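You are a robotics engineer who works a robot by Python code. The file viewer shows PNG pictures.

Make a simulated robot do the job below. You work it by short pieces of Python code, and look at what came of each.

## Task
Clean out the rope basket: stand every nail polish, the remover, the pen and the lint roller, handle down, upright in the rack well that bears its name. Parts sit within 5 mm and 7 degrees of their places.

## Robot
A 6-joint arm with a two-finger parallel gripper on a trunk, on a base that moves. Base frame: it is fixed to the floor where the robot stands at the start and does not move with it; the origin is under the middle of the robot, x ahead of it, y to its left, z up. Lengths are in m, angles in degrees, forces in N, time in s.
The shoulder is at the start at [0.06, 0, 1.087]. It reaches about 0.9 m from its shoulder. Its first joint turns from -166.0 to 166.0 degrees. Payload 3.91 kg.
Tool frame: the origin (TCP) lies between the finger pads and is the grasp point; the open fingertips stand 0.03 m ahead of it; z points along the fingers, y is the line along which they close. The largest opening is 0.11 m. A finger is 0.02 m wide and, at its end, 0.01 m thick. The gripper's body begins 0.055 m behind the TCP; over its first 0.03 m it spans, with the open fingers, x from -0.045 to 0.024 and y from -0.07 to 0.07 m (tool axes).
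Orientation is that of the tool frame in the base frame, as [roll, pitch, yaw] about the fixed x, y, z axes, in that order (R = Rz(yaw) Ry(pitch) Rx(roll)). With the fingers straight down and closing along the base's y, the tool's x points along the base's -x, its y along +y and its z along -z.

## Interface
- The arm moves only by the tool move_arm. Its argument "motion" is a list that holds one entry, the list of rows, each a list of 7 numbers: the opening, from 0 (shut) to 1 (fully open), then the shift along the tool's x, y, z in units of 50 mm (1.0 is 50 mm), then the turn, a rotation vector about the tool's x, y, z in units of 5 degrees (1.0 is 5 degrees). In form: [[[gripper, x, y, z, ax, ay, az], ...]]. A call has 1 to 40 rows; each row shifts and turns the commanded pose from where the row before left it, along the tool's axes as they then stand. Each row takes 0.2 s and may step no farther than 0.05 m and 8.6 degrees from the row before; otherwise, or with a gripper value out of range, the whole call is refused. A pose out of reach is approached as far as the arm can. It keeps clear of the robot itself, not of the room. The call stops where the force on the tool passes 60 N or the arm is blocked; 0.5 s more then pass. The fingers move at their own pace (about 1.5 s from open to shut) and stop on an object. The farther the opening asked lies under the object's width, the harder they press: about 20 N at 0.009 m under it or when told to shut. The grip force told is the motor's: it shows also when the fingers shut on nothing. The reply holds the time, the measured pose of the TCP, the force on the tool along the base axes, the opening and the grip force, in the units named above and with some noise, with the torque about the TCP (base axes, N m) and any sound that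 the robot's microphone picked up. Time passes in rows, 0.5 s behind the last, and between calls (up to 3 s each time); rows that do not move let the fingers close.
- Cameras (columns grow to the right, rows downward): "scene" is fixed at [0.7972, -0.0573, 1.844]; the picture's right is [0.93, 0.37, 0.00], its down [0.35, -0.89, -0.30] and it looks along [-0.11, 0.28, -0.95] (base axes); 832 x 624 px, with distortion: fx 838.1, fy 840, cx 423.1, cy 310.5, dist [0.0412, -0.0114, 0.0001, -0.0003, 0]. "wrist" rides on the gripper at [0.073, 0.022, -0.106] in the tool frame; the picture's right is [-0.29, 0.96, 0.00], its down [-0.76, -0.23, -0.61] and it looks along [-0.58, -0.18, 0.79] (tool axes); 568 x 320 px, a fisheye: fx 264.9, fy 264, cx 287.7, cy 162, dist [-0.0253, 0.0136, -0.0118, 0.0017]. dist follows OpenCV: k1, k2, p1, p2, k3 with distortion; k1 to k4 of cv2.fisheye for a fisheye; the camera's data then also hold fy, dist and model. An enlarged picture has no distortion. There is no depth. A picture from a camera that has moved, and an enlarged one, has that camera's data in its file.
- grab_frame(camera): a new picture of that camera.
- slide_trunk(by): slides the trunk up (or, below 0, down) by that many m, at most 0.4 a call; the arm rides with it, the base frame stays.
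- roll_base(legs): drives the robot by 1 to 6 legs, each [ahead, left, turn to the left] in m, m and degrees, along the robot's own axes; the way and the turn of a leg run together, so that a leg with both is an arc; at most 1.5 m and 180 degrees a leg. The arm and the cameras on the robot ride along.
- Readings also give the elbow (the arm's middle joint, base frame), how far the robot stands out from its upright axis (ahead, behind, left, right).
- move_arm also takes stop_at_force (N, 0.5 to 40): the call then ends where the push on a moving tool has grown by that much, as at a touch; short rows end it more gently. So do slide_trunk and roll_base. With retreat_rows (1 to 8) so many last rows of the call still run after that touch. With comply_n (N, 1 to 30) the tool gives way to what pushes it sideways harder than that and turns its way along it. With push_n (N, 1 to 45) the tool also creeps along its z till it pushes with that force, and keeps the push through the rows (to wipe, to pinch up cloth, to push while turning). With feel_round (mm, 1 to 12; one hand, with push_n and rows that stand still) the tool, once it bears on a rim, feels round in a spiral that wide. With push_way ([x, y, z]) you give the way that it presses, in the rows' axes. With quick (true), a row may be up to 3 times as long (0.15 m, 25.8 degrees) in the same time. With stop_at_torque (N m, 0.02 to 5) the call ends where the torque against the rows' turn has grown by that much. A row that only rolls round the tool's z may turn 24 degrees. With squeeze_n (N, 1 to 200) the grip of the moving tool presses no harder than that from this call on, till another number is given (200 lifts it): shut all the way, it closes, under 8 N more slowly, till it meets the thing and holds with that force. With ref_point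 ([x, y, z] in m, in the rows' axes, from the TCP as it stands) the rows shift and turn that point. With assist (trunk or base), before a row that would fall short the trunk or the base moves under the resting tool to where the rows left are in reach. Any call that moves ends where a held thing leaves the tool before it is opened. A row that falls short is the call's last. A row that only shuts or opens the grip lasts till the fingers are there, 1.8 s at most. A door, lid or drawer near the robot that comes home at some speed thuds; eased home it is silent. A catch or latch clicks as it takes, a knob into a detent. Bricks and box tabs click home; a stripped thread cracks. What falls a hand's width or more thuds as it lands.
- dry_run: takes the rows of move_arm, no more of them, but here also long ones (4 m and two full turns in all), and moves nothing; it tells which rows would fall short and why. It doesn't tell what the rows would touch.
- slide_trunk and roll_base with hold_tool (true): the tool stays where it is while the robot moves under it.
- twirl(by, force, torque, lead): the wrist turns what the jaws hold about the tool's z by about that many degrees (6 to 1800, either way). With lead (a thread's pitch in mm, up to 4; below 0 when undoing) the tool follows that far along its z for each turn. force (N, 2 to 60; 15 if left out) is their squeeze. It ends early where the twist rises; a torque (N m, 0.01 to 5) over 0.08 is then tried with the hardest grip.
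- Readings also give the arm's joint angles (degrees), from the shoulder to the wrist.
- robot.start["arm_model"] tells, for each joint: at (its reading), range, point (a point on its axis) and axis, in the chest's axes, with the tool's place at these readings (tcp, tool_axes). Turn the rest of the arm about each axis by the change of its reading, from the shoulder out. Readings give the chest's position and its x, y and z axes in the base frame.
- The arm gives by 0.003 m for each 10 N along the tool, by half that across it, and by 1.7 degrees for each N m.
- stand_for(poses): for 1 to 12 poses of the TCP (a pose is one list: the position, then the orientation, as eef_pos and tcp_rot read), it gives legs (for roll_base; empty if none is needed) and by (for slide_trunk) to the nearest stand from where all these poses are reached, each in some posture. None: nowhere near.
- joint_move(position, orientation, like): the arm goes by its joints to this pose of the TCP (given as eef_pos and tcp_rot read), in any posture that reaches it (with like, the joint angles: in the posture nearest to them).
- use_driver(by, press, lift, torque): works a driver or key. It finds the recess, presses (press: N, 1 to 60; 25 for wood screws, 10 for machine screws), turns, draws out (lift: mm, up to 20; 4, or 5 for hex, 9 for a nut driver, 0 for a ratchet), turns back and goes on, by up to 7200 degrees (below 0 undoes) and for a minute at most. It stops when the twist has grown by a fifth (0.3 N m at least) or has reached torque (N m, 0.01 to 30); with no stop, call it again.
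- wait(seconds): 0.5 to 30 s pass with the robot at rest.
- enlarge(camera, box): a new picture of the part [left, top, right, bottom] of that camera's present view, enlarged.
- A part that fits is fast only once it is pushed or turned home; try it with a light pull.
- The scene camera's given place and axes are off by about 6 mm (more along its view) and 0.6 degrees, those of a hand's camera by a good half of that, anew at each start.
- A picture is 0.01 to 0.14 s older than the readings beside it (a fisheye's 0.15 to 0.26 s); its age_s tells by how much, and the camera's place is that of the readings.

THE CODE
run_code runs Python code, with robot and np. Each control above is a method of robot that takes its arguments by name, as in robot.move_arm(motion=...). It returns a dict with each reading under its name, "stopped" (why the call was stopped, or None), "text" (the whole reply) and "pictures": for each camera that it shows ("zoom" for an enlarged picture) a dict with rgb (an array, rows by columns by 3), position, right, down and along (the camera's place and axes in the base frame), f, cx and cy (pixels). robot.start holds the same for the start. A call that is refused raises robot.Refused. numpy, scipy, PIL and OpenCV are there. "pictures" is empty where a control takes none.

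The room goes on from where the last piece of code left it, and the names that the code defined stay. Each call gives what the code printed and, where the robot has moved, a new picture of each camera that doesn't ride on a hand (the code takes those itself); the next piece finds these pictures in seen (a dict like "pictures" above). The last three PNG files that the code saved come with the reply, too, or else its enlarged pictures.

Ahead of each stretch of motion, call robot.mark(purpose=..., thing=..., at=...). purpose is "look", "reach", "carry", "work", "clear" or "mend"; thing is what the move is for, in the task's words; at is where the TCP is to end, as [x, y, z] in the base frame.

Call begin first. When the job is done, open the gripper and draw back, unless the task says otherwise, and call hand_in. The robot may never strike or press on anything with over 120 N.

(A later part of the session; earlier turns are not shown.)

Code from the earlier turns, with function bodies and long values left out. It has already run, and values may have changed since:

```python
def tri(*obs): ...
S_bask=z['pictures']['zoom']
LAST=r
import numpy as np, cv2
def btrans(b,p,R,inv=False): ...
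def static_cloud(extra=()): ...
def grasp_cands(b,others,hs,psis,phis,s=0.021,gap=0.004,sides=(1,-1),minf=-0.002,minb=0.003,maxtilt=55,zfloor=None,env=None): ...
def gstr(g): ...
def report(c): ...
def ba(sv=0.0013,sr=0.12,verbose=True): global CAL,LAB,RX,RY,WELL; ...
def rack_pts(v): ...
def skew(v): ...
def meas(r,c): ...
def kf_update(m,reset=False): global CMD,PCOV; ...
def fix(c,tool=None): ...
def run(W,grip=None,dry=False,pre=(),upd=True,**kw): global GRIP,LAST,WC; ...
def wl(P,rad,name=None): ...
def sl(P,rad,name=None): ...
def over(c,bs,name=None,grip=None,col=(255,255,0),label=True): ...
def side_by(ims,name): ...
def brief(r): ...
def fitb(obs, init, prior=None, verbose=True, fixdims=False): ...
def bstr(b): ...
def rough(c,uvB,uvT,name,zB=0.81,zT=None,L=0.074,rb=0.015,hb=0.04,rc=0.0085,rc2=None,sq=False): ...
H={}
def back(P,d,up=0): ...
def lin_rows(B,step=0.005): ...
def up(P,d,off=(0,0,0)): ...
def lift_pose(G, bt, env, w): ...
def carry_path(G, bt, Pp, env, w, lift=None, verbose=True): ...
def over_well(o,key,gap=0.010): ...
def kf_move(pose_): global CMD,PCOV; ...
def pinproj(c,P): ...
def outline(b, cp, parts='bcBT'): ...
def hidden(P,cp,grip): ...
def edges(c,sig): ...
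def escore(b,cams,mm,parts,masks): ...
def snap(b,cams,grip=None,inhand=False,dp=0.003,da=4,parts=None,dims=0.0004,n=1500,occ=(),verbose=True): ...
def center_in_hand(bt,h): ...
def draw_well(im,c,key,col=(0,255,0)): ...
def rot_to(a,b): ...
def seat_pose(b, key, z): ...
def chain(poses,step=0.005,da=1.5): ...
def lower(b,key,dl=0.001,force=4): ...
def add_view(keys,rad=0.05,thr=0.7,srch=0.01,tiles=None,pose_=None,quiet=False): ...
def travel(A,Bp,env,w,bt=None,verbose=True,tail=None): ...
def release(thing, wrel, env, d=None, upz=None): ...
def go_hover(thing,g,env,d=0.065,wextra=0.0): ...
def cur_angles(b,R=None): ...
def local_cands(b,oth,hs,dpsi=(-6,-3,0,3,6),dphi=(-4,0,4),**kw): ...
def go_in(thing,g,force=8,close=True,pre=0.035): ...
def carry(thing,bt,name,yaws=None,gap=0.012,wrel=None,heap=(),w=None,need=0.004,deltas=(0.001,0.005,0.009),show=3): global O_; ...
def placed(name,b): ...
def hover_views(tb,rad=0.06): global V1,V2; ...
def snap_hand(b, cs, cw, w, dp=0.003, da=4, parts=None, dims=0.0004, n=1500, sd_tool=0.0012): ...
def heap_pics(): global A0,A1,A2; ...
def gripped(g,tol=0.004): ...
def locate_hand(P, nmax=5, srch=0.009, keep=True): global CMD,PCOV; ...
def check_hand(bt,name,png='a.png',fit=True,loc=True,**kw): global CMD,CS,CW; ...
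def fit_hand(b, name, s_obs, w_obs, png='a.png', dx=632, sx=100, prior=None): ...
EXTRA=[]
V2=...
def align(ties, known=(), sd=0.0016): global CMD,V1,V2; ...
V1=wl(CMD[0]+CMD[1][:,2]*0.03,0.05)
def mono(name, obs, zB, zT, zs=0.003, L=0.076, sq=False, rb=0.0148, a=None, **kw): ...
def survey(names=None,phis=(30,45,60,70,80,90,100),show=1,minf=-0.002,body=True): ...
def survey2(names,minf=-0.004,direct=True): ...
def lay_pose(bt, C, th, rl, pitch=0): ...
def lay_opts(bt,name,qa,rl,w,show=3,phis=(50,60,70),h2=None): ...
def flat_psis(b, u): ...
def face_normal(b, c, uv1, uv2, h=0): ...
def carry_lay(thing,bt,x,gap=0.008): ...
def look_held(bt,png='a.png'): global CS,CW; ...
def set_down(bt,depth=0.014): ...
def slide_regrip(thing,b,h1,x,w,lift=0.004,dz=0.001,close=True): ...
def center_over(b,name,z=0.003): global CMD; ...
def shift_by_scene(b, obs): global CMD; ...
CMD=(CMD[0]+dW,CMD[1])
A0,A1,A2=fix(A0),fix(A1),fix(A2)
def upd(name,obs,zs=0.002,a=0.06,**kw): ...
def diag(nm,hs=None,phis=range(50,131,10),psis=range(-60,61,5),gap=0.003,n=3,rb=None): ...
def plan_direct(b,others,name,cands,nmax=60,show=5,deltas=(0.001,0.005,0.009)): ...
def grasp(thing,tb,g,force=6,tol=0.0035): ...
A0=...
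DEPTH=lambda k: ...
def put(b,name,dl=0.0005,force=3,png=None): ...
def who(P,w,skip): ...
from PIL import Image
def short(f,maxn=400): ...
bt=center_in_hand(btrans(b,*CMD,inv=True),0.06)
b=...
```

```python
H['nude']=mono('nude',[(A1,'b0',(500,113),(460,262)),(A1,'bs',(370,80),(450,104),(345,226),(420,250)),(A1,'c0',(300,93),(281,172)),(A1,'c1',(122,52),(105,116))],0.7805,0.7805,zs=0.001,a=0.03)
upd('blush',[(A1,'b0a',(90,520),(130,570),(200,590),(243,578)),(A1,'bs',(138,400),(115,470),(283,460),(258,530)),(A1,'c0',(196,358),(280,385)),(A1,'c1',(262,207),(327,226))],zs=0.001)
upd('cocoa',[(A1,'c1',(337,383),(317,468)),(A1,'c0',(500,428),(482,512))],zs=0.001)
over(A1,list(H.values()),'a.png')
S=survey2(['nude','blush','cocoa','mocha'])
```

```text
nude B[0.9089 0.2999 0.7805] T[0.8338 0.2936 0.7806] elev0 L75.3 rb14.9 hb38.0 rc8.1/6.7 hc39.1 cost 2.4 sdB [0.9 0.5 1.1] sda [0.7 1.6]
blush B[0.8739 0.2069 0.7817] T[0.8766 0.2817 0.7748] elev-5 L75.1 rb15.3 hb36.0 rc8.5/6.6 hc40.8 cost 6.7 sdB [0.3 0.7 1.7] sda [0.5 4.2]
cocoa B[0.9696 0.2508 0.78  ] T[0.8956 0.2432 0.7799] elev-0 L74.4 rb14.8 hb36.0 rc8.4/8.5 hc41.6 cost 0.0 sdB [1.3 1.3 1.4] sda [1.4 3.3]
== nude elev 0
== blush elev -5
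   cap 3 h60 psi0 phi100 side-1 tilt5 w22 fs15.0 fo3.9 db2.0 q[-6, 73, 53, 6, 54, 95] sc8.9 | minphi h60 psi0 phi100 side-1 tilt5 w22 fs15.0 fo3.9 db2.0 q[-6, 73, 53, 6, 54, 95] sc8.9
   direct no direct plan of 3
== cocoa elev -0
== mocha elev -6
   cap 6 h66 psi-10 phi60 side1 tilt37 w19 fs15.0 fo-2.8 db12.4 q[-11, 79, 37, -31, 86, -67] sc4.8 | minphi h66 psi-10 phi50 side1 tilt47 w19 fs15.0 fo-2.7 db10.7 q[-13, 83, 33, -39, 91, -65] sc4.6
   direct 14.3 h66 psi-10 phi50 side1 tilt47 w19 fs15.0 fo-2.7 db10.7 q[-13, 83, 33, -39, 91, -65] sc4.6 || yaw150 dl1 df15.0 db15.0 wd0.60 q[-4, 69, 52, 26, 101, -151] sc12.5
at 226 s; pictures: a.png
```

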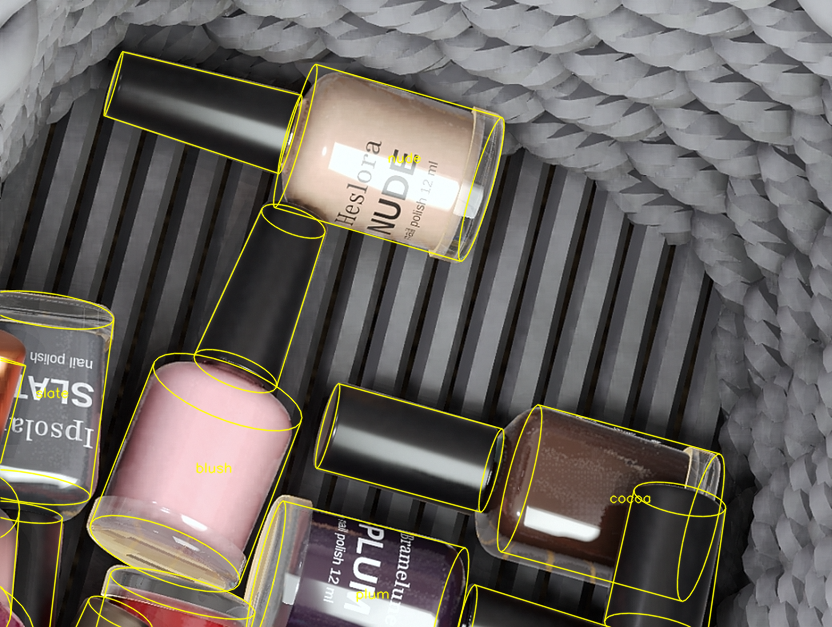

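```python
def others(nm): return [b for k,b in H.items() if k!=nm]+EXTRA
bb=H['blush']; 
H['blush']=fitb([(A1,'b0a',(90,520),(130,570),(200,590),(243,578)),(A1,'bs',(138,400),(115,470),(283,460),(258,530)),(A1,'c0',(196,358),(280,385)),(A1,'c1',(262,207),(327,226))],dict(bb,B=np.array([.8739,.2069,.7805]),a=np.array([.036,.9993,0])),dict(z=(0.7805,0.0005),a=0.02))
for nm,hs,ps,ph in (('blush',[0.054,0.058,0.062,0.066],range(-30,31,3),range(60,101,4)),('mocha',[0.058,0.062,0.066,0.069],range(-40,21,4),range(40,91,5))):
    tb=H[nm]
    cs=grasp_cands(tb,others(nm),hs,ps,ph,s=0.023,gap=0.003,minf=-0.0035,minb=0.002)
    print(nm,len(cs))
    for c in cs[:4]: print('  ',gstr(c))
    for c in sorted(cs,key=lambda c:c['phi'])[:3]: print('  low',gstr(c))
    cs2=sorted(cs,key=lambda c:-c['sc']+c['phi']*0.2)
    pl=plan_direct(tb,others(nm),nm.upper(),cs2,show=4)
```

```text
blush B[0.8739 0.2065 0.7813] T[0.8765 0.2817 0.7779] elev-3 L75.3 rb15.3 hb36.0 rc8.5/6.6 hc40.7 cost 8.1 sdB [0.4 0.6 1.3] sda [0.5 3.6]
blush 92
   h62 psi-6 phi96 side1 tilt7 w22 fs15.0 fo5.4 db9.1 q[-7, 76, 45, 5, 65, -83] sc13.9
   h62 psi-6 phi100 side1 tilt9 w22 fs15.0 fo5.1 db10.2 q[-5, 76, 45, 9, 64, -87] sc13.8
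   h62 psi-6 phi100 side-1 tilt9 w22 fs15.0 fo5.1 db10.2 q[-5, 76, 45, 9, 64, 93] sc13.8
   h62 psi-9 phi96 side1 tilt10 w22 fs15.0 fo5.3 db9.7 q[-7, 78, 40, 5, 70, -83] sc13.8
  low h54 psi-12 phi88 side1 tilt13 w23 fs15.0 fo-1.7 db5.0 q[-8, 81, 34, -2, 77, -79] sc4.1
  low h54 psi-9 phi88 side1 tilt10 w23 fs15.0 fo-1.8 db4.2 q[-9, 79, 39, -3, 72, -78] sc3.5
  low h54 psi-6 phi88 side1 tilt8 w23 fs15.0 fo-1.8 db3.6 q[-9, 77, 43, -4, 67, -78] sc3.1
19.6 h62 psi-3 phi96 side-1 tilt4 w22 fs15.0 fo5.3 db6.8 q[-7, 74, 49, 4, 60, 96] sc12.4 || yaw-30 dl5 df15.0 db11.8 wd0.30 q[-67, 85, 100, -83, 95, 5] sc10.5
19.3 h62 psi0 phi92 side-1 tilt1 w22 fs15.0 fo5.2 db3.2 q[-9, 73, 52, -1, 55, 101] sc10.0 || yaw-20 dl1 df13.3 db15.0 wd0.26 q[-67, 84, 108, -93, 93, 12] sc12.5
19.2 h62 psi-3 phi92 side-1 tilt3 w22 fs15.0 fo5.3 db3.3 q[-8, 75, 48, 0, 61, 100] sc10.0 || yaw-20 dl1 df13.3 db15.0 wd0.26 q[-67, 84, 108, -93, 93, 12] sc12.5
18.6 h66 psi-3 phi96 side-1 tilt4 w21 fs15.0 fo1.3 db7.1 q[-7, 74, 48, 4, 60, 97] sc9.4 || yaw-30 dl1 df15.0 db11.8 wd0.30 q[-67, 85, 100, -83, 95, 5] sc12.5
mocha 110
   h69 psi-16 phi65 side1 tilt34 w19 fs15.0 fo-0.9 db15.0 q[-9, 82, 29, -25, 93, -74] sc7.2
   h69 psi-16 phi70 side1 tilt30 w19 fs15.0 fo-1.2 db15.0 q[-7, 81, 30, -21, 91, -75] sc7.0
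   h69 psi-16 phi70 side-1 tilt30 w19 fs15.0 fo-1.2 db9.5 q[-7, 81, 30, -21, 91, 105] sc7.0
   h69 psi-4 phi80 side1 tilt16 w19 fs15.0 fo-1.6 db15.0 q[-5, 70, 50, -16, 68, -72] sc6.9
  low h66 psi-8 phi45 side1 tilt51 w19 fs15.0 fo-2.5 db4.5 q[-15, 84, 33, -43, 92, -62] sc1.6
  low h66 psi-4 phi45 side1 tilt51 w19 fs15.0 fo-2.1 db3.3 q[-15, 82, 38, -45, 88, -57] sc1.3
  low h69 psi-8 phi45 side1 tilt51 w19 fs15.0 fo-1.7 db2.4 q[-15, 85, 33, -43, 92, -62] sc1.1
15.9 h69 psi-16 phi70 side-1 tilt30 w19 fs15.0 fo-1.2 db9.5 q[-7, 81, 30, -21, 91, 105] sc7.0 || yaw-20 dl1 df15.0 db15.0 wd0.32 q[-40, 57, 113, -117, 65, -10] sc12.5
15.8 h69 psi-12 phi50 side1 tilt47 w19 fs15.0 fo-1.5 db13.7 q[-13, 85, 30, -38, 94, -67] sc6.1 || yaw150 dl1 df15.0 db15.0 wd0.60 q[-4, 69, 52, 26, 102, -151] sc12.5
15.8 h69 psi-4 phi80 side-1 tilt16 w19 fs15.0 fo-1.6 db15.0 q[-5, 70, 50, -16, 68, 108] sc6.9 || yaw-20 dl1 df15.0 db9.9 wd0.31 q[-41, 64, 111, -118, 78, -4] sc12.4
15.7 h69 psi-16 phi75 side-1 tilt26 w19 fs15.0 fo-1.6 db15.0 q[-6, 80, 32, -17, 89, 104] sc6.6 || yaw-20 dl1 df15.0 db15.0 wd0.32 q[-41, 60, 112, -118, 71, -7] sc12.5
at 226 s; pictures: none, as the robot has not moved
```

```python
tb=H['blush']; oth=others('blush')
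cs=grasp_cands(tb,oth,[0.060,0.062],(-6,-4,-2),(92,94),s=0.0225,gap=0.003,sides=(-1,),minf=0,minb=0.002)
pl=plan_direct(tb,oth,'BLUSH',cs,show=3)
g=pl[0][1]
release('NAVY nail polish',0.025,static_cloud())
go_hover('BLUSH nail polish',g,static_cloud(list(H.values())),d=0.06)
hover_views(tb,0.05)
over(V1,list(H.values()),'b.png',grip=(g['p'],g['R'],g['w']))
```

```text
20.9 h62 psi-2 phi94 side-1 tilt2 w22 fs15.0 fo5.3 db5.8 q[-8, 74, 50, 2, 58, 98] sc11.8 || yaw-30 dl1 df11.3 db12.4 wd0.30 q[-67, 84, 101, -83, 93, 5] sc12.5
20.8 h60 psi-2 phi94 side-1 tilt2 w22 fs15.0 fo3.9 db5.8 q[-7, 74, 50, 2, 58, 98] sc11.7 || yaw-30 dl1 df9.6 db11.6 wd0.30 q[-67, 84, 101, -83, 93, 5] sc12.5
19.7 h62 psi-4 phi94 side-1 tilt4 w22 fs15.0 fo5.3 db4.1 q[-8, 75, 47, 2, 62, 98] sc10.5 || yaw-30 dl1 df11.3 db12.4 wd0.30 q[-67, 84, 101, -83, 93, 5] sc12.5
draw back (0.0, 0.045) [ 5.5  6.   6.8 13.2 15. ]
t 227.1 stop: None | p [0.6522, 0.2717, 0.923] F [-0.5, -0.5, 0.2] w 0.0247 gf 0.0 q [-39, 49, 126, -118, 63, -4] cz 1.087
    dev mm [1.1 0.6 0.7] deg [ 0.07 -0.29  0.09]
rows 32 clear finger 15.0@0.00 body 15.0@0.00 held 15.0@0.00 arm 82.6@0.37 badq 0
dry 32 every row is in reach
t 234.0 stop: None | p [0.8783, 0.2661, 0.8599] F [-0.2, 0.3, -0.6] w 0.0216 gf 0.0 q [-8, 68, 51, 2, 63, 98] cz 1.087
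    dev mm [-0.  -0.4 -1. ] deg [ 0.29 -0.01 -0.21]
at 234 s; pictures: scene, a.png, b.png
```

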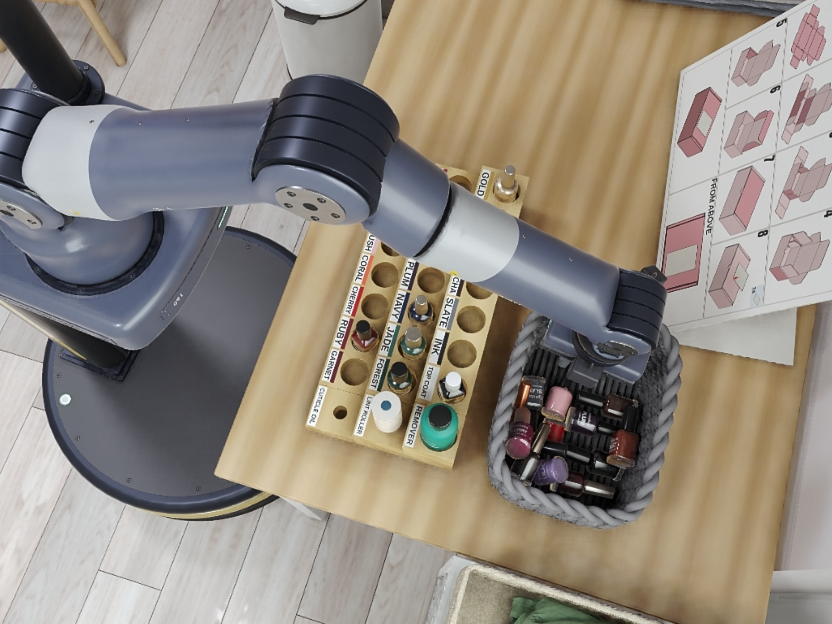

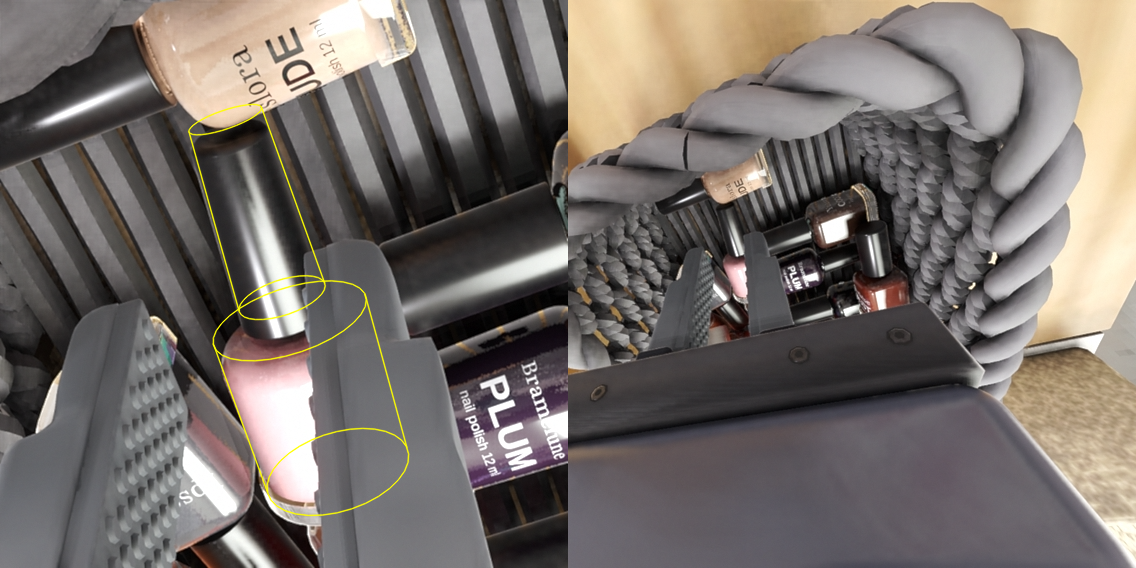

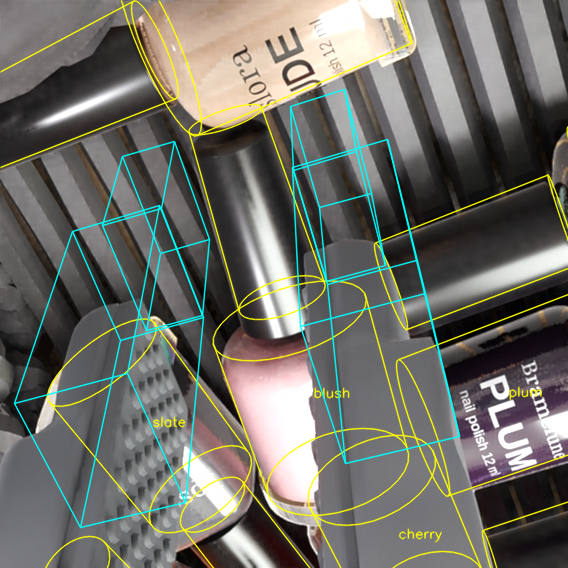

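```python
align([(A1,(460,262),V1,(413,54)),(fix(S_bask),(484,53),V2,(685-568,155))])
obs=[(A1,'b0a',(90,520),(130,570),(200,590),(243,578)),(A1,'bs',(138,400),(115,470),(283,460),(258,530)),(A1,'c0',(196,358),(280,385)),(A1,'c1',(262,207),(327,226)),
     (V1,'c1',(192,142),(267,120)),(V1,'cs',(205,190),(240,310),(290,175),(311,240)),(V1,'c0a',(270,338),(248,331)),(V1,'bs',(228,385),(255,460))]
tb=fitb(obs,tb,dict(z=(0.7805,0.001),a=0.04)); H['blush']=tb
cs=local_cands(tb,oth,[0.060,0.062],dpsi=(-2,0,2),dphi=(-2,0,2),s=0.0225,gap=0.003,minf=0)
pl=plan_direct(tb,oth,'BLUSH',cs,show=3)
g=pl[0][1]
over(V1,[tb],'b.png',grip=(g['p'],g['R'],g['w']))
```

```text
hand shift [-0.4 -0.4 -0.2] res [-0.2  0.2] before [-0.5  0.1]
blush B[0.8738 0.2062 0.7828] T[0.8766 0.2805 0.7791] elev-3 L74.5 rb15.3 hb36.3 rc8.6/6.8 hc37.9 cost 11.9 sdB [0.3 0.5 1.5] sda [0.4 1.7]
22.4 h62 psi-2 phi94 side-1 tilt3 w22 fs15.0 fo5.4 db5.9 q[-8, 74, 50, 2, 58, 98] sc11.9 || yaw-30 dl1 df11.3 db12.3 wd0.30 q[-67, 84, 101, -83, 94, 5] sc12.5
22.0 h62 psi-4 phi94 side-1 tilt4 w22 fs15.0 fo5.4 db5.7 q[-7, 75, 47, 3, 62, 98] sc11.5 || yaw-30 dl1 df11.3 db12.3 wd0.30 q[-67, 84, 101, -83, 94, 5] sc12.5
21.8 h60 psi-2 phi94 side-1 tilt3 w22 fs15.0 fo3.6 db5.8 q[-7, 74, 50, 2, 58, 98] sc11.2 || yaw-30 dl1 df9.6 db10.9 wd0.30 q[-67, 85, 101, -83, 94, 5] sc12.5
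at 234 s; pictures: b.png
```

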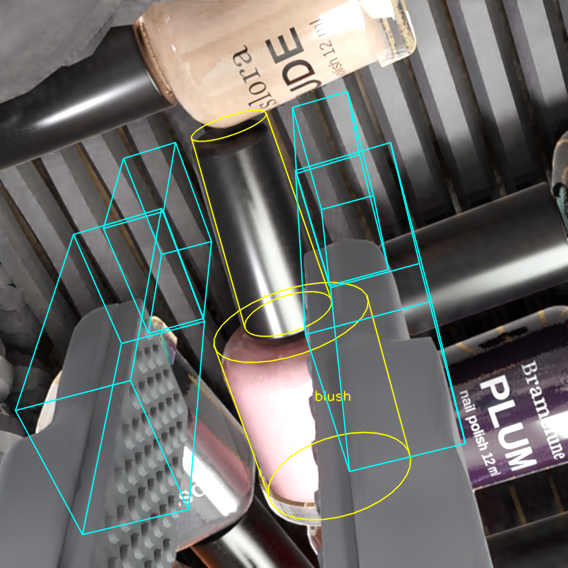

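```python
bt=grasp('BLUSH nail polish',tb,g)
if bt is not None:
    H.pop('blush')
    carry('BLUSH nail polish',bt,'BLUSH',gap=0.010)
    b=check_hand(bt,'BLUSH',fit=False)
    heap_pics()
```

```text
t 237.0 stop: None | p [0.8796, 0.2664, 0.8043] F [0.0, 0.2, 0.6] w 0.0216 gf 0.0 q [-8, 74, 49, 2, 59, 98] cz 1.087
    dev mm [ 2.5 -1.7  1. ] deg [0.08 0.16 0.06]
t 237.5 stop: None | p [0.8796, 0.2666, 0.8045] F [-0.2, 0.3, 1.4] w 0.0145 gf 20.1 q [-8, 74, 49, 2, 59, 98] cz 1.087
    mean force: [0.18, 0.1, 0.14]
    dev mm [ 1.2 -0.6  0.7] deg [0.03 0.11 0.03]
yaw-22 dl1 df12.1 db13.3 wd0.27 q[-67, 86, 105, -90, 94, 11] sc10.7
yaw-30 dl1 df10.7 db12.1 wd0.30 q[-67, 85, 101, -83, 94, 5] sc10.6
yaw-15 dl1 df13.1 db15.0 wd0.24 q[-67, 87, 109, -97, 97, 16] sc10.5
rows 34 clear finger 15.0@0.00 body 7.3@0.00 held 8.8@0.92 arm 41.7@1.00 badq 0
dry 34 every row is in reach
t 245.3 stop: None | p [0.5779, 0.3571, 0.8625] F [0.2, -0.7, -0.5] w 0.0144 gf 20.6 q [-67, 81, 108, -90, 95, 9] cz 1.0867
    dev mm [ 0.4  1.1 -0.7] deg [-0.32 -0.37 -0.33]
labels 4 cost 0.1 hand-cmd [-0.3  0.5  0.2] hand-meas [-0.3  0.4  0.2] sd [0.4 0.3 0.3]
foot off well [0.5 1.1 9.6] lean 0.5
at 245 s; pictures: scene, a.png, b.png, c.png
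```

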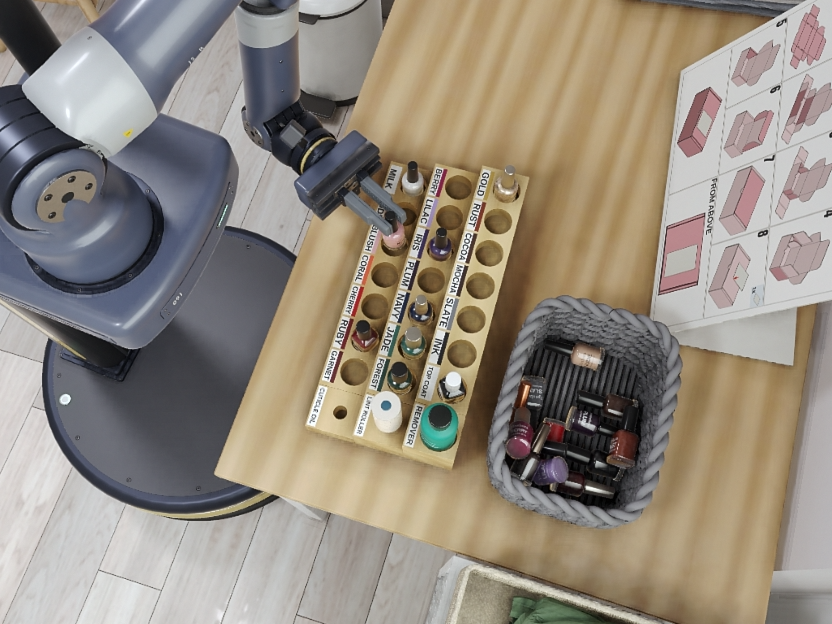

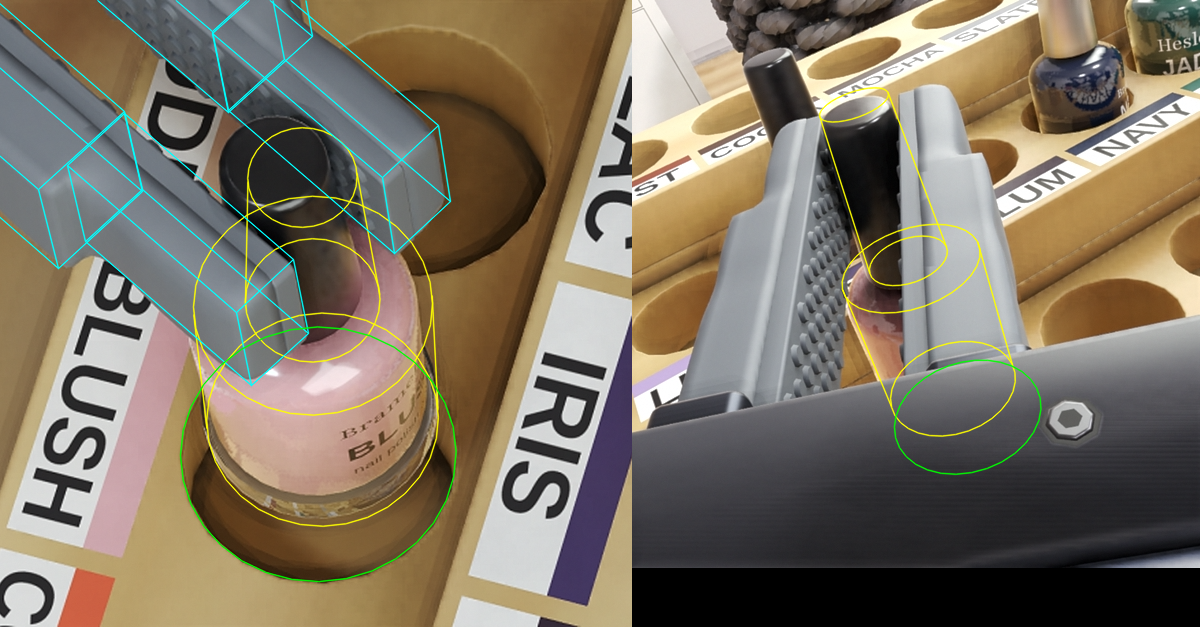

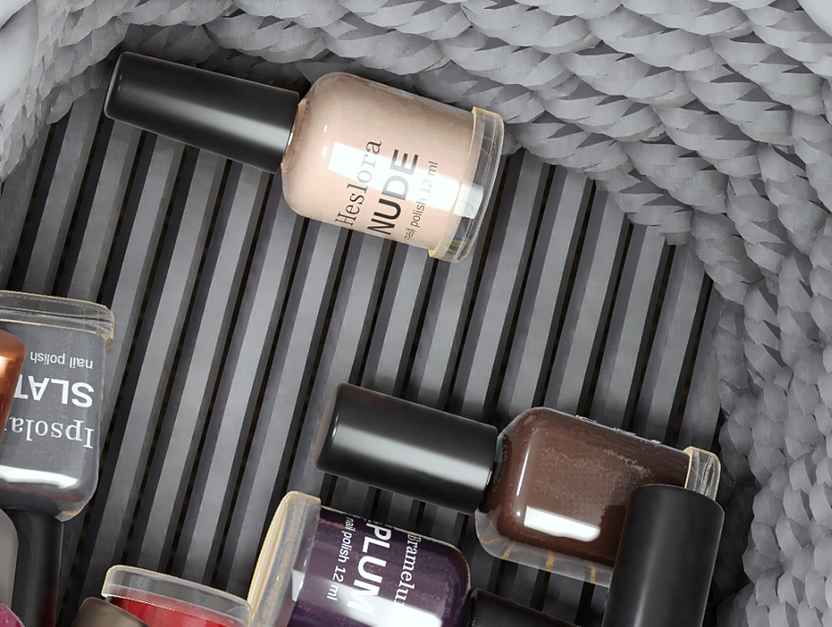

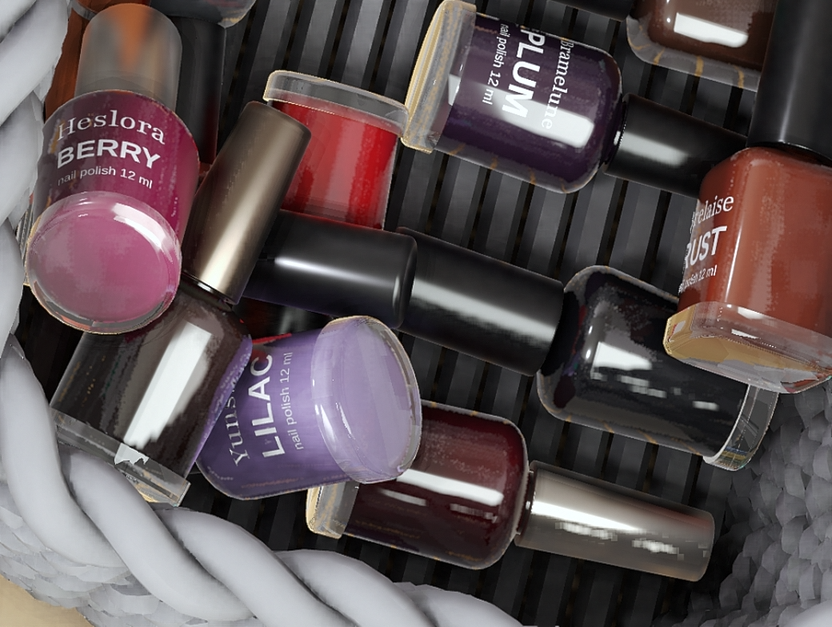

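```python
b=fit_hand(b,'BLUSH',[('c1a',(277,116),(331,160),(223,160),(277,206)),('b0a',(322,518),(243,493),(400,485),(436,410),(209,432)),('bs',(190,345),(417,300)),('cs',(355,255))],
   [('c1',(821,116),(890,102)),('bs',(848,310),(874,365))],prior=dict(rb=0.0006,L=0.002))
```

```text
blush B[0.5993 0.3482 0.8035] T[0.5954 0.3493 0.8773] elev87 L74.0 rb15.0 hb36.3 rc8.0/6.4 hc37.7 cost 2.8 sdB [0.4 0.5 1.4] sda [0.5 0.5]
foot off well [ 0.1  1.3 10.3] lean 3.1
at 245 s; pictures: a.png
```

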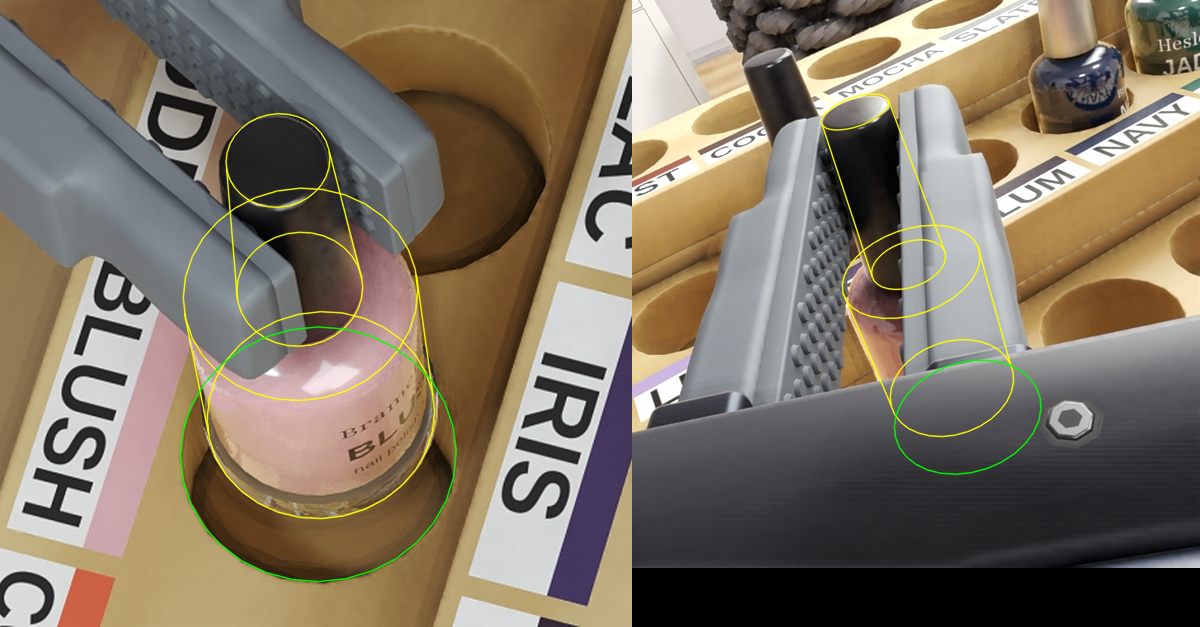

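```python
r=put(b,'BLUSH',dl=0.0005)
upd('plum',[(A2,'b0',(440,0),(405,147)),(A2,'c0',(628,95),(608,176))],zs=0.001)
over(A0,list(H.values()),'b.png')
S=survey2(['nude','cocoa','plum','slate','pen','cherry'])
```

```text
t 247.9 stop: stopped in row 9: the force on the tool changed by as much as was asked; the commanded pose now lies on the row's line, as far along as the tool got | p [0.5812, 0.3541, 0.8356] F [1.5, 0.2, 1.4] w 0.0144 gf 20.3 q [-67, 84, 106, -91, 92, 10] cz 1.0867
    stopped in row 9: the force on the tool changed by as much as was asked; the commanded pose now lies on the row's line, as far along as the tool got
   !! dev mm [ 0.  -0.5 -0. ] deg [0.04 0.27 0.41]
foot [ -0.2  -0.3 -17.6]
plum B[0.8933 0.2117 0.7802] T[0.9688 0.2168 0.7794] elev-1 L75.7 rb14.8 hb36.0 rc8.3/6.5 hc40.3 cost 0.4 sdB [0.9 0.6 1.5] sda [1.3 3.4]
== nude elev 0
== cocoa elev -0
   body 1 h30 psi0 phi80 side-1 tilt10 w36 fs15.0 fo-3.2 db5.2 q[-6, 76, 45, 0, 49, -1] sc2.5 | minphi h30 psi0 phi80 side-1 tilt10 w36 fs15.0 fo-3.2 db5.2 q[-6, 76, 45, 0, 49, -1] sc2.5
   direct no direct plan of 1
== plum elev -1
   cap 1 h55 psi-10 phi100 side1 tilt14 w22 fs15.0 fo-3.8 db2.4 q[1, 78, 41, 13, 53, -11] sc-0.3 | minphi h55 psi-10 phi100 side1 tilt14 w22 fs15.0 fo-3.8 db2.4 q[1, 78, 41, 13, 53, -11] sc-0.3
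   body 2 h30 psi0 phi90 side1 tilt1 w36 fs15.0 fo-3.9 db9.3 q[-3, 80, 36, 0, 65, -1] sc4.6 | minphi h30 psi0 phi90 side1 tilt1 w36 fs15.0 fo-3.9 db9.3 q[-3, 80, 36, 0, 65, -1] sc4.6
   direct no direct plan of 3
== slate elev -0
== pen elev 13
== cherry elev 0
at 248 s; pictures: scene, b.png
```

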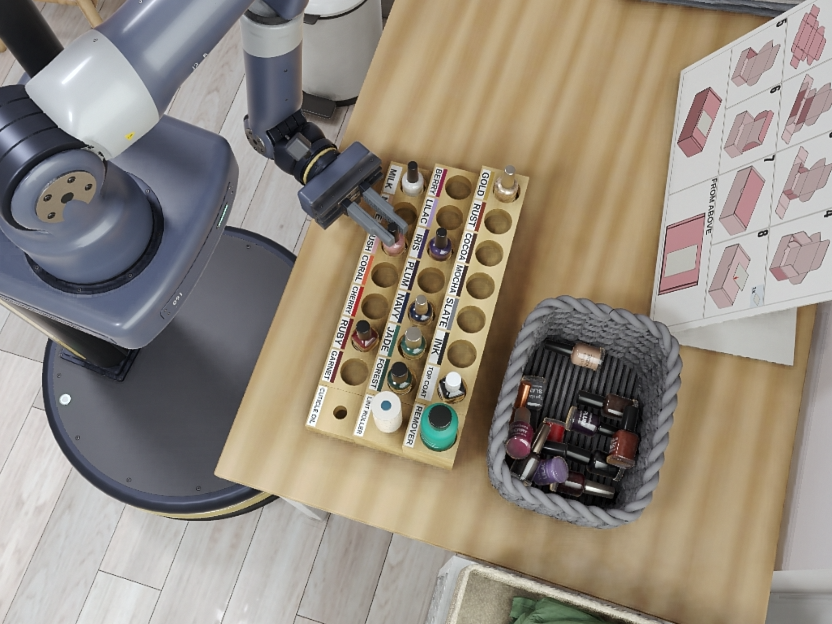

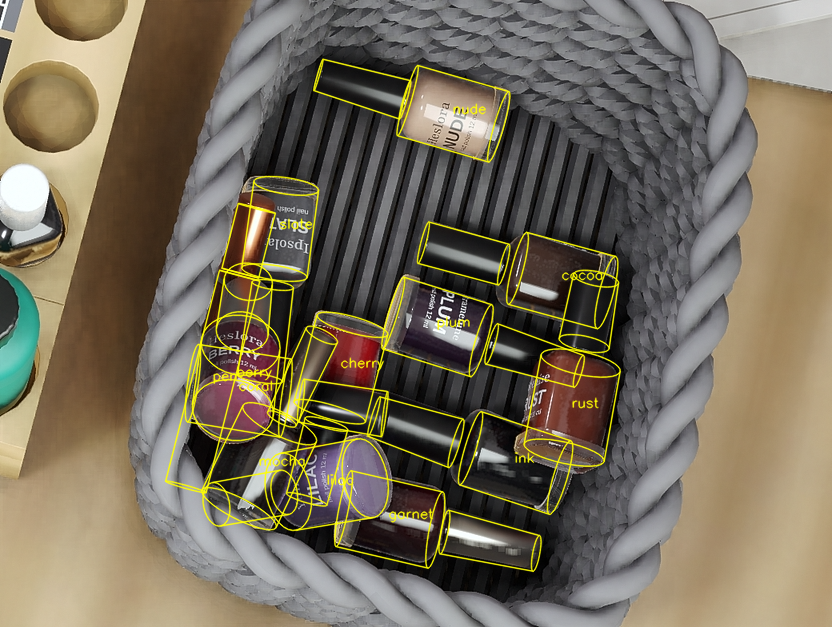

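```python
tb=H['mocha']; oth=others('mocha')
cs=grasp_cands(tb,oth,[0.066,0.068],range(-24,-3,4),range(60,81,5),s=0.023,gap=0.003,sides=(-1,),minf=-0.003,minb=0.004)
pl=plan_direct(tb,oth,'MOCHA',cs,show=4)
g=pl[0][1]
who((g['p'],g['R']),g['w'],'mocha')
release('BLUSH nail polish',0.025,static_cloud())
go_hover('MOCHA nail polish',g,static_cloud(list(H.values())),d=0.06)
hover_views(tb,0.05)
over(V1,list(H.values()),'b.png',grip=(g['p'],g['R'],g['w']))
```

```text
15.6 h68 psi-4 phi75 side-1 tilt21 w19 fs15.0 fo-1.7 db11.8 q[-7, 71, 49, -20, 70, 111] sc6.7 || yaw-20 dl1 df15.0 db15.0 wd0.32 q[-41, 61, 112, -118, 71, -7] sc12.5
15.3 h68 psi-8 phi75 side-1 tilt22 w19 fs15.0 fo-1.9 db15.0 q[-6, 73, 44, -19, 76, 108] sc6.3 || yaw-20 dl1 df15.0 db15.0 wd0.32 q[-41, 61, 112, -118, 71, -7] sc12.5
15.3 h68 psi-8 phi70 side-1 tilt27 w19 fs15.0 fo-1.7 db9.6 q[-8, 75, 43, -23, 78, 111] sc6.4 || yaw-20 dl1 df15.0 db15.0 wd0.32 q[-40, 57, 113, -117, 65, -10] sc12.5
15.2 h68 psi-4 phi70 side-1 tilt26 w19 fs15.0 fo-1.6 db8.8 q[-8, 72, 48, -25, 72, 114] sc6.4 || yaw-20 dl1 df15.0 db15.0 wd0.32 q[-40, 57, 113, -117, 65, -10] sc12.5
draw back (0.0, 0.045) [ 5.5  6.1  7.2 14.1 15. ]
t 249.5 stop: None | p [0.579, 0.3544, 0.8822] F [0.5, -0.5, 0.3] w 0.0249 gf 0.3 q [-67, 76, 112, -91, 92, 8] cz 1.0866
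    dev mm [-1.5 -1.   0.8] deg [ 0.03  0.07 -0.08]
rows 30 clear finger 15.0@0.00 body 15.0@0.00 held 15.0@0.00 arm 58.3@0.00 badq 0
dry 30 every row is in reach
t 256.0 stop: None | p [0.8786, 0.2025, 0.9046] F [0.0, -0.1, -0.5] w 0.0193 gf 0.1 q [-8, 67, 45, -19, 77, 110] cz 1.0874
    dev mm [ 3.7 -1.2 -1.5] deg [ 0.17  0.25 -0.12]
at 256 s; pictures: scene, a.png, b.png
```

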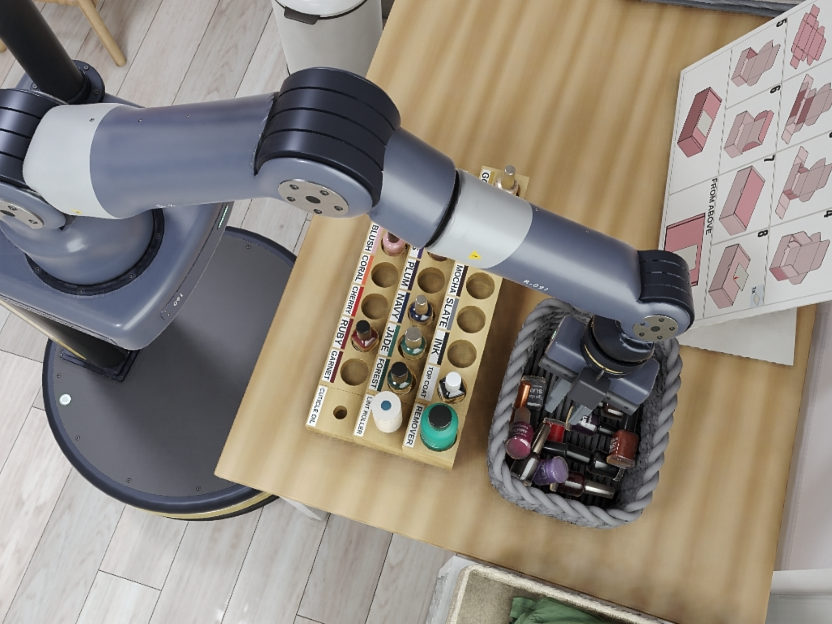

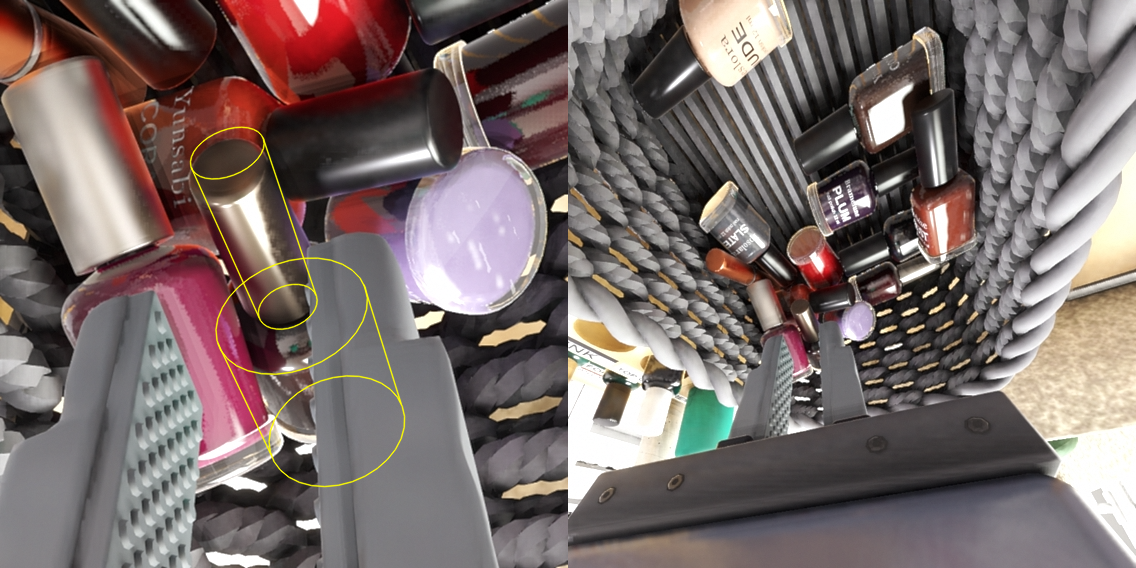

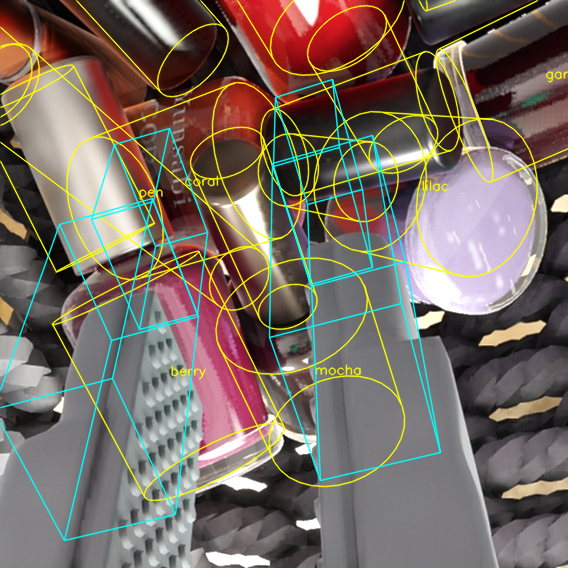

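```python
align([(A1,(288,492),V2,(808-568,187)),(A1,(717,452),V2,(927-568,29)),(A1,(113,312),V2,(736-568,183)),(A2,(322,487),V1,(440,50))])
def big(c,name,box=None,k=2):
    im=c['rgb'] if isinstance(c,dict) else c
    if box: im=im[box[1]:box[3],box[0]:box[2]]
    Image.fromarray(im).resize((im.shape[1]*k,im.shape[0]*k),Image.BICUBIC).save(name)
big(V1,'a.png'); big(A2,'b.png',(0,0,480,540))
```

```text
hand shift [2.1 8.3 1.1] res [-0.   0.1 -2.2  6.1] before [-0.8  3.5 -5.3  6.5]
at 256 s; pictures: a.png, b.png
```

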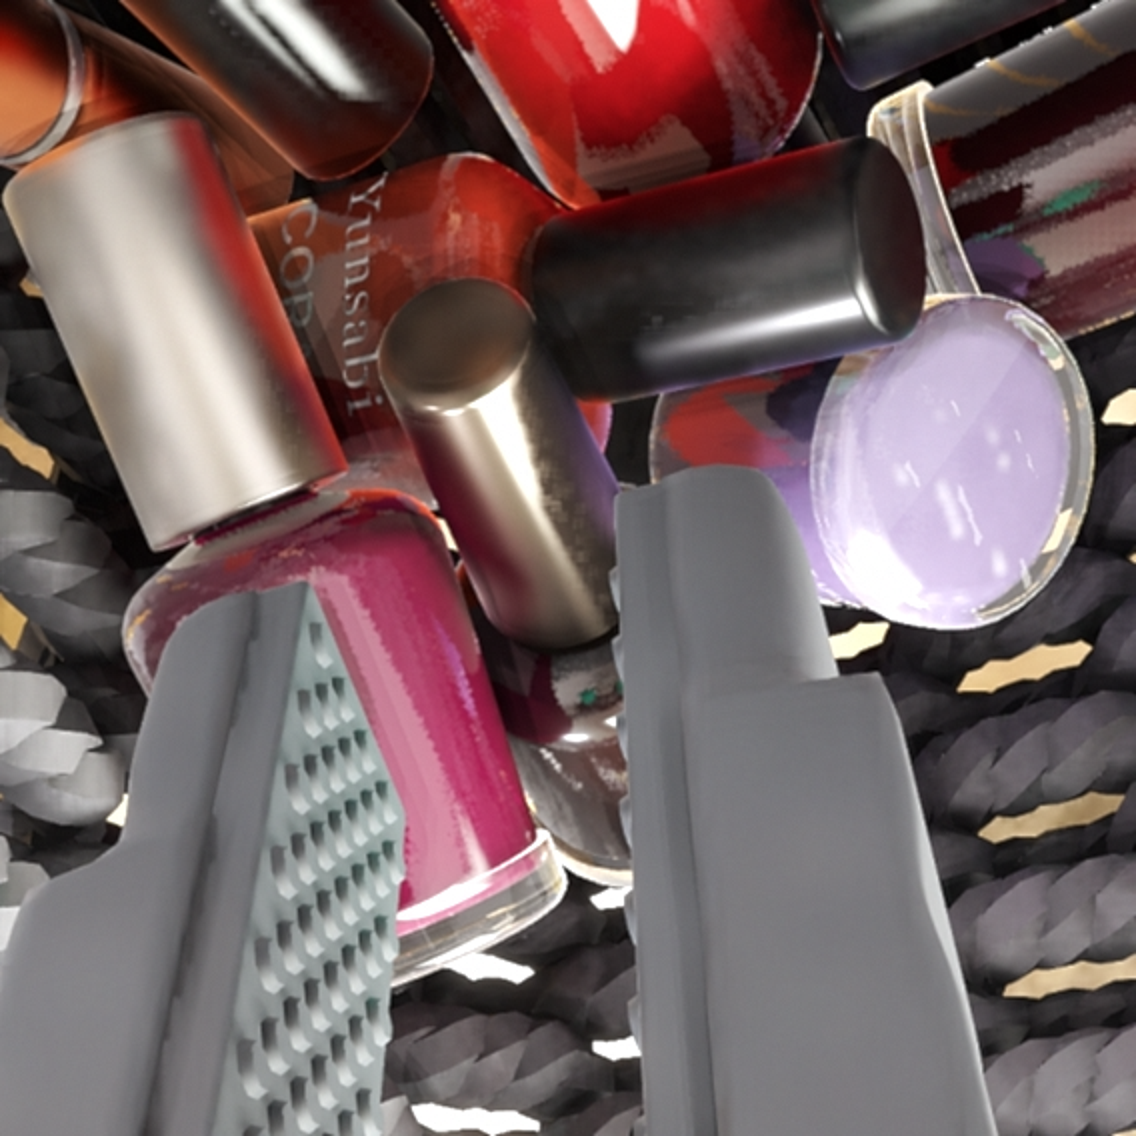

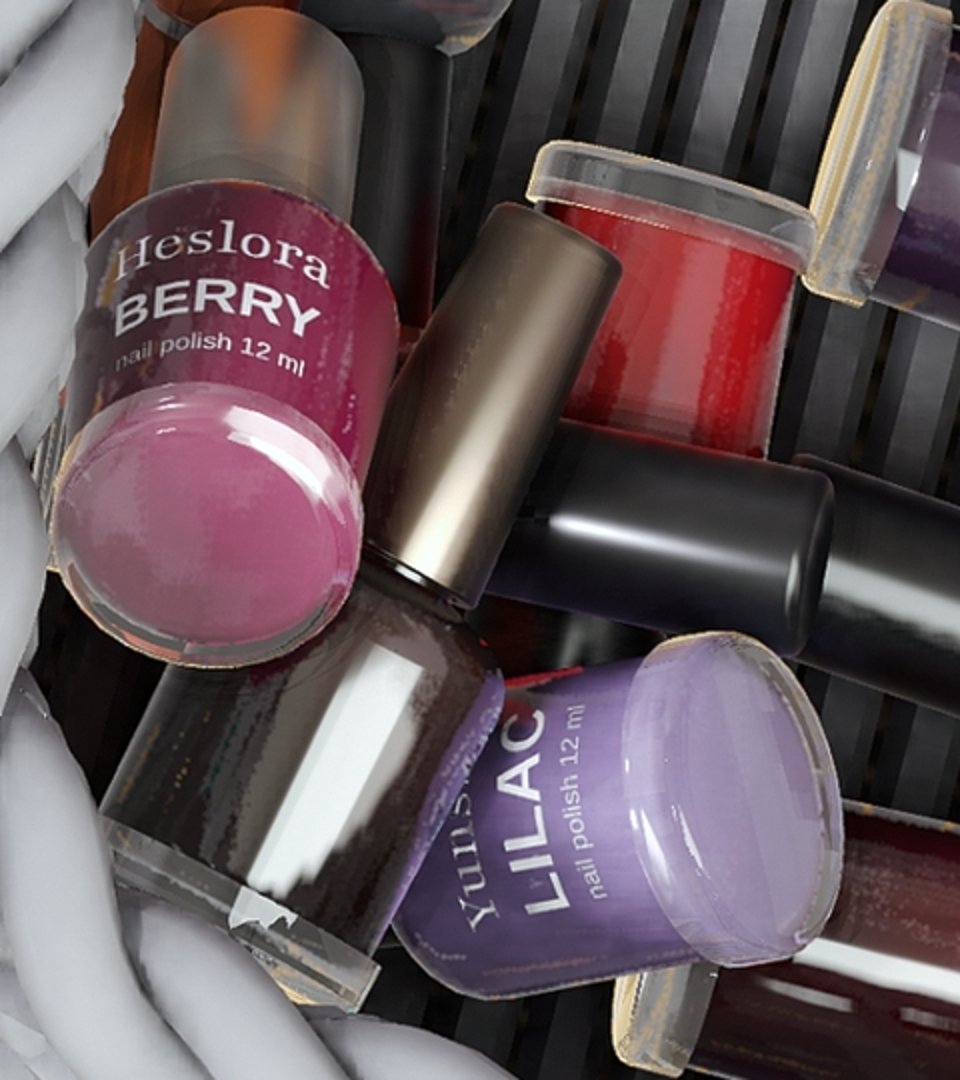

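```python
CMD=(CMD[0]-np.array([2.1,8.3,1.1])*1e-3,CMD[1]); V1=fix(V1); V2=fix(V2)
print(CMD[0],LAST.get('p',None) if isinstance(LAST,dict) else '', LAST.keys())
h2_=lambda *p:[(x/2,y/2) for x,y in p]
ties=[(A2,(376,399),V1,(477,230)),(A2,(280,119),V1,(228,171)),(A2,(408,283),V1,(445,119)),(A2,(132,47),V1,(52,80))]
for t in ties: print(tri((t[0],t[1]),(t[2],t[3])))
align(ties)
for t in ties: print(tri((t[0],t[1]),(V1,t[3])))
```

```text
[0.8781 0.2028 0.9036] None dict_keys(['stopped', 'text', 'clock', 'eef_pos', 'tcp_rot', 'contact_force', 'torque', 'width', 'gripper_force', 'joint angles', 'elbow', "joints allow a turn about the tool's z of", 'trunk travel left (down, up)', 'robot x, y, heading', 'stands out', 'chest position', 'chest axes', 'pictures'])
(array([0.9011, 0.1408, 0.8143]), [0.6, 0.6])
(array([0.8661, 0.1827, 0.8237]), [0.6, 0.6])
(array([0.9011, 0.165 , 0.8082]), [0.1, 0.1])
(array([0.8356, 0.1924, 0.7961]), [1.4, 1.4])
hand shift [ 0.6 -1.8 -0.4] res [ 0.3 -0.1 -1.2  1.3] before [ 1.2  1.2 -0.2  2.8]
(array([0.9005, 0.1395, 0.821 ]), [0.4, 0.4])
(array([0.8668, 0.1806, 0.831 ]), [0.7, 0.7])
(array([0.9005, 0.1633, 0.8161]), [0.4, 0.4])
(array([0.837 , 0.1895, 0.804 ]), [0.6, 0.6])
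at 256 s; pictures: none, as the robot has not moved
```

```python
print(short(fix)); print(short(align)); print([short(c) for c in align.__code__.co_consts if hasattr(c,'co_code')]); print(short(wl)); print(short(run))
print(CMD[0], LAST['eef_pos'], V1['position'])
```

```text
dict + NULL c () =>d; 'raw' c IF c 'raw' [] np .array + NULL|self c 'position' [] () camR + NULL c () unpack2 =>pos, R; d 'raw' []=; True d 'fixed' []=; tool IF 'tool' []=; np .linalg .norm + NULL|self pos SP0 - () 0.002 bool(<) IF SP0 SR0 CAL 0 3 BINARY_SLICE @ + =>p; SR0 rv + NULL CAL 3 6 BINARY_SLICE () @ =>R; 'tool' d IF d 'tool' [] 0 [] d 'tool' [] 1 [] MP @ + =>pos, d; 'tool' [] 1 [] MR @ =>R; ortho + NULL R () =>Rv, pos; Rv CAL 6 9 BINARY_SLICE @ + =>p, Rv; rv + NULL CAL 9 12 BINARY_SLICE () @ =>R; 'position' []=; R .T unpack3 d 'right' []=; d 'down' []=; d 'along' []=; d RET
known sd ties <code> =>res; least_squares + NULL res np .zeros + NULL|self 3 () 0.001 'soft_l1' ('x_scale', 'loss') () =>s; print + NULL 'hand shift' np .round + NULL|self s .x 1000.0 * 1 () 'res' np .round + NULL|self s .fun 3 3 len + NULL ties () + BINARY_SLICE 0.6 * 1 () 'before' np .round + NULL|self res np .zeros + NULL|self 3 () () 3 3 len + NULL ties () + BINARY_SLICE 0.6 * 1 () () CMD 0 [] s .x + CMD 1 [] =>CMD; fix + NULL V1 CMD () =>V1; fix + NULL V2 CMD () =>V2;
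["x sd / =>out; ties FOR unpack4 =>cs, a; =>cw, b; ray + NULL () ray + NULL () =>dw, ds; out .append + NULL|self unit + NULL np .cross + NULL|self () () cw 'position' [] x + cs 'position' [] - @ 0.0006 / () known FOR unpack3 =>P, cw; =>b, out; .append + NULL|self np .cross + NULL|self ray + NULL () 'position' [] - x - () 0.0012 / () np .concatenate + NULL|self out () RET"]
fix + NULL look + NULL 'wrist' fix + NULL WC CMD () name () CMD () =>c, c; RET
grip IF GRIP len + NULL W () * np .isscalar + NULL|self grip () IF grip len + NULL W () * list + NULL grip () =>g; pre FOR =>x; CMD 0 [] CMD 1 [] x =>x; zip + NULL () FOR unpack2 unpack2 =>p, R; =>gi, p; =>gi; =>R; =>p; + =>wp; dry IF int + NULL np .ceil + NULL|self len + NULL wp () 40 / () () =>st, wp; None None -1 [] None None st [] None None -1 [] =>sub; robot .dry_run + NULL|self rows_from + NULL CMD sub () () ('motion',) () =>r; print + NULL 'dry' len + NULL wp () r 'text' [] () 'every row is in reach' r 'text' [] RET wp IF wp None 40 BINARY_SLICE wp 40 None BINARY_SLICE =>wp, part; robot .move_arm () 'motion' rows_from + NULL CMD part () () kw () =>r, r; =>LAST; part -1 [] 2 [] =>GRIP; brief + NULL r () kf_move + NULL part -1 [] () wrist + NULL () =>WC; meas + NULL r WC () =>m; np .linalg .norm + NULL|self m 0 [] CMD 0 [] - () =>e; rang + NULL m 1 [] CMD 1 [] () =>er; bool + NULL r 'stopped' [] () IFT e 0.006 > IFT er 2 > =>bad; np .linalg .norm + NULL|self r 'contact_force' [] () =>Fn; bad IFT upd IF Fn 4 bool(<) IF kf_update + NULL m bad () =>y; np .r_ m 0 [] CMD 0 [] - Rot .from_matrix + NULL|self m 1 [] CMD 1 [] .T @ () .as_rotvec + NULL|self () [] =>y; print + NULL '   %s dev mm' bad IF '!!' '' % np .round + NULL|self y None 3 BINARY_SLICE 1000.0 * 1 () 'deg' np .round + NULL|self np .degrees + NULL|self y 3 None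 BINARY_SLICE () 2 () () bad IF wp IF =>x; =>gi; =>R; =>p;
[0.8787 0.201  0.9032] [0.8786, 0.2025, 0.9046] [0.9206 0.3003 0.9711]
at 256 s; pictures: none, as the robot has not moved
```

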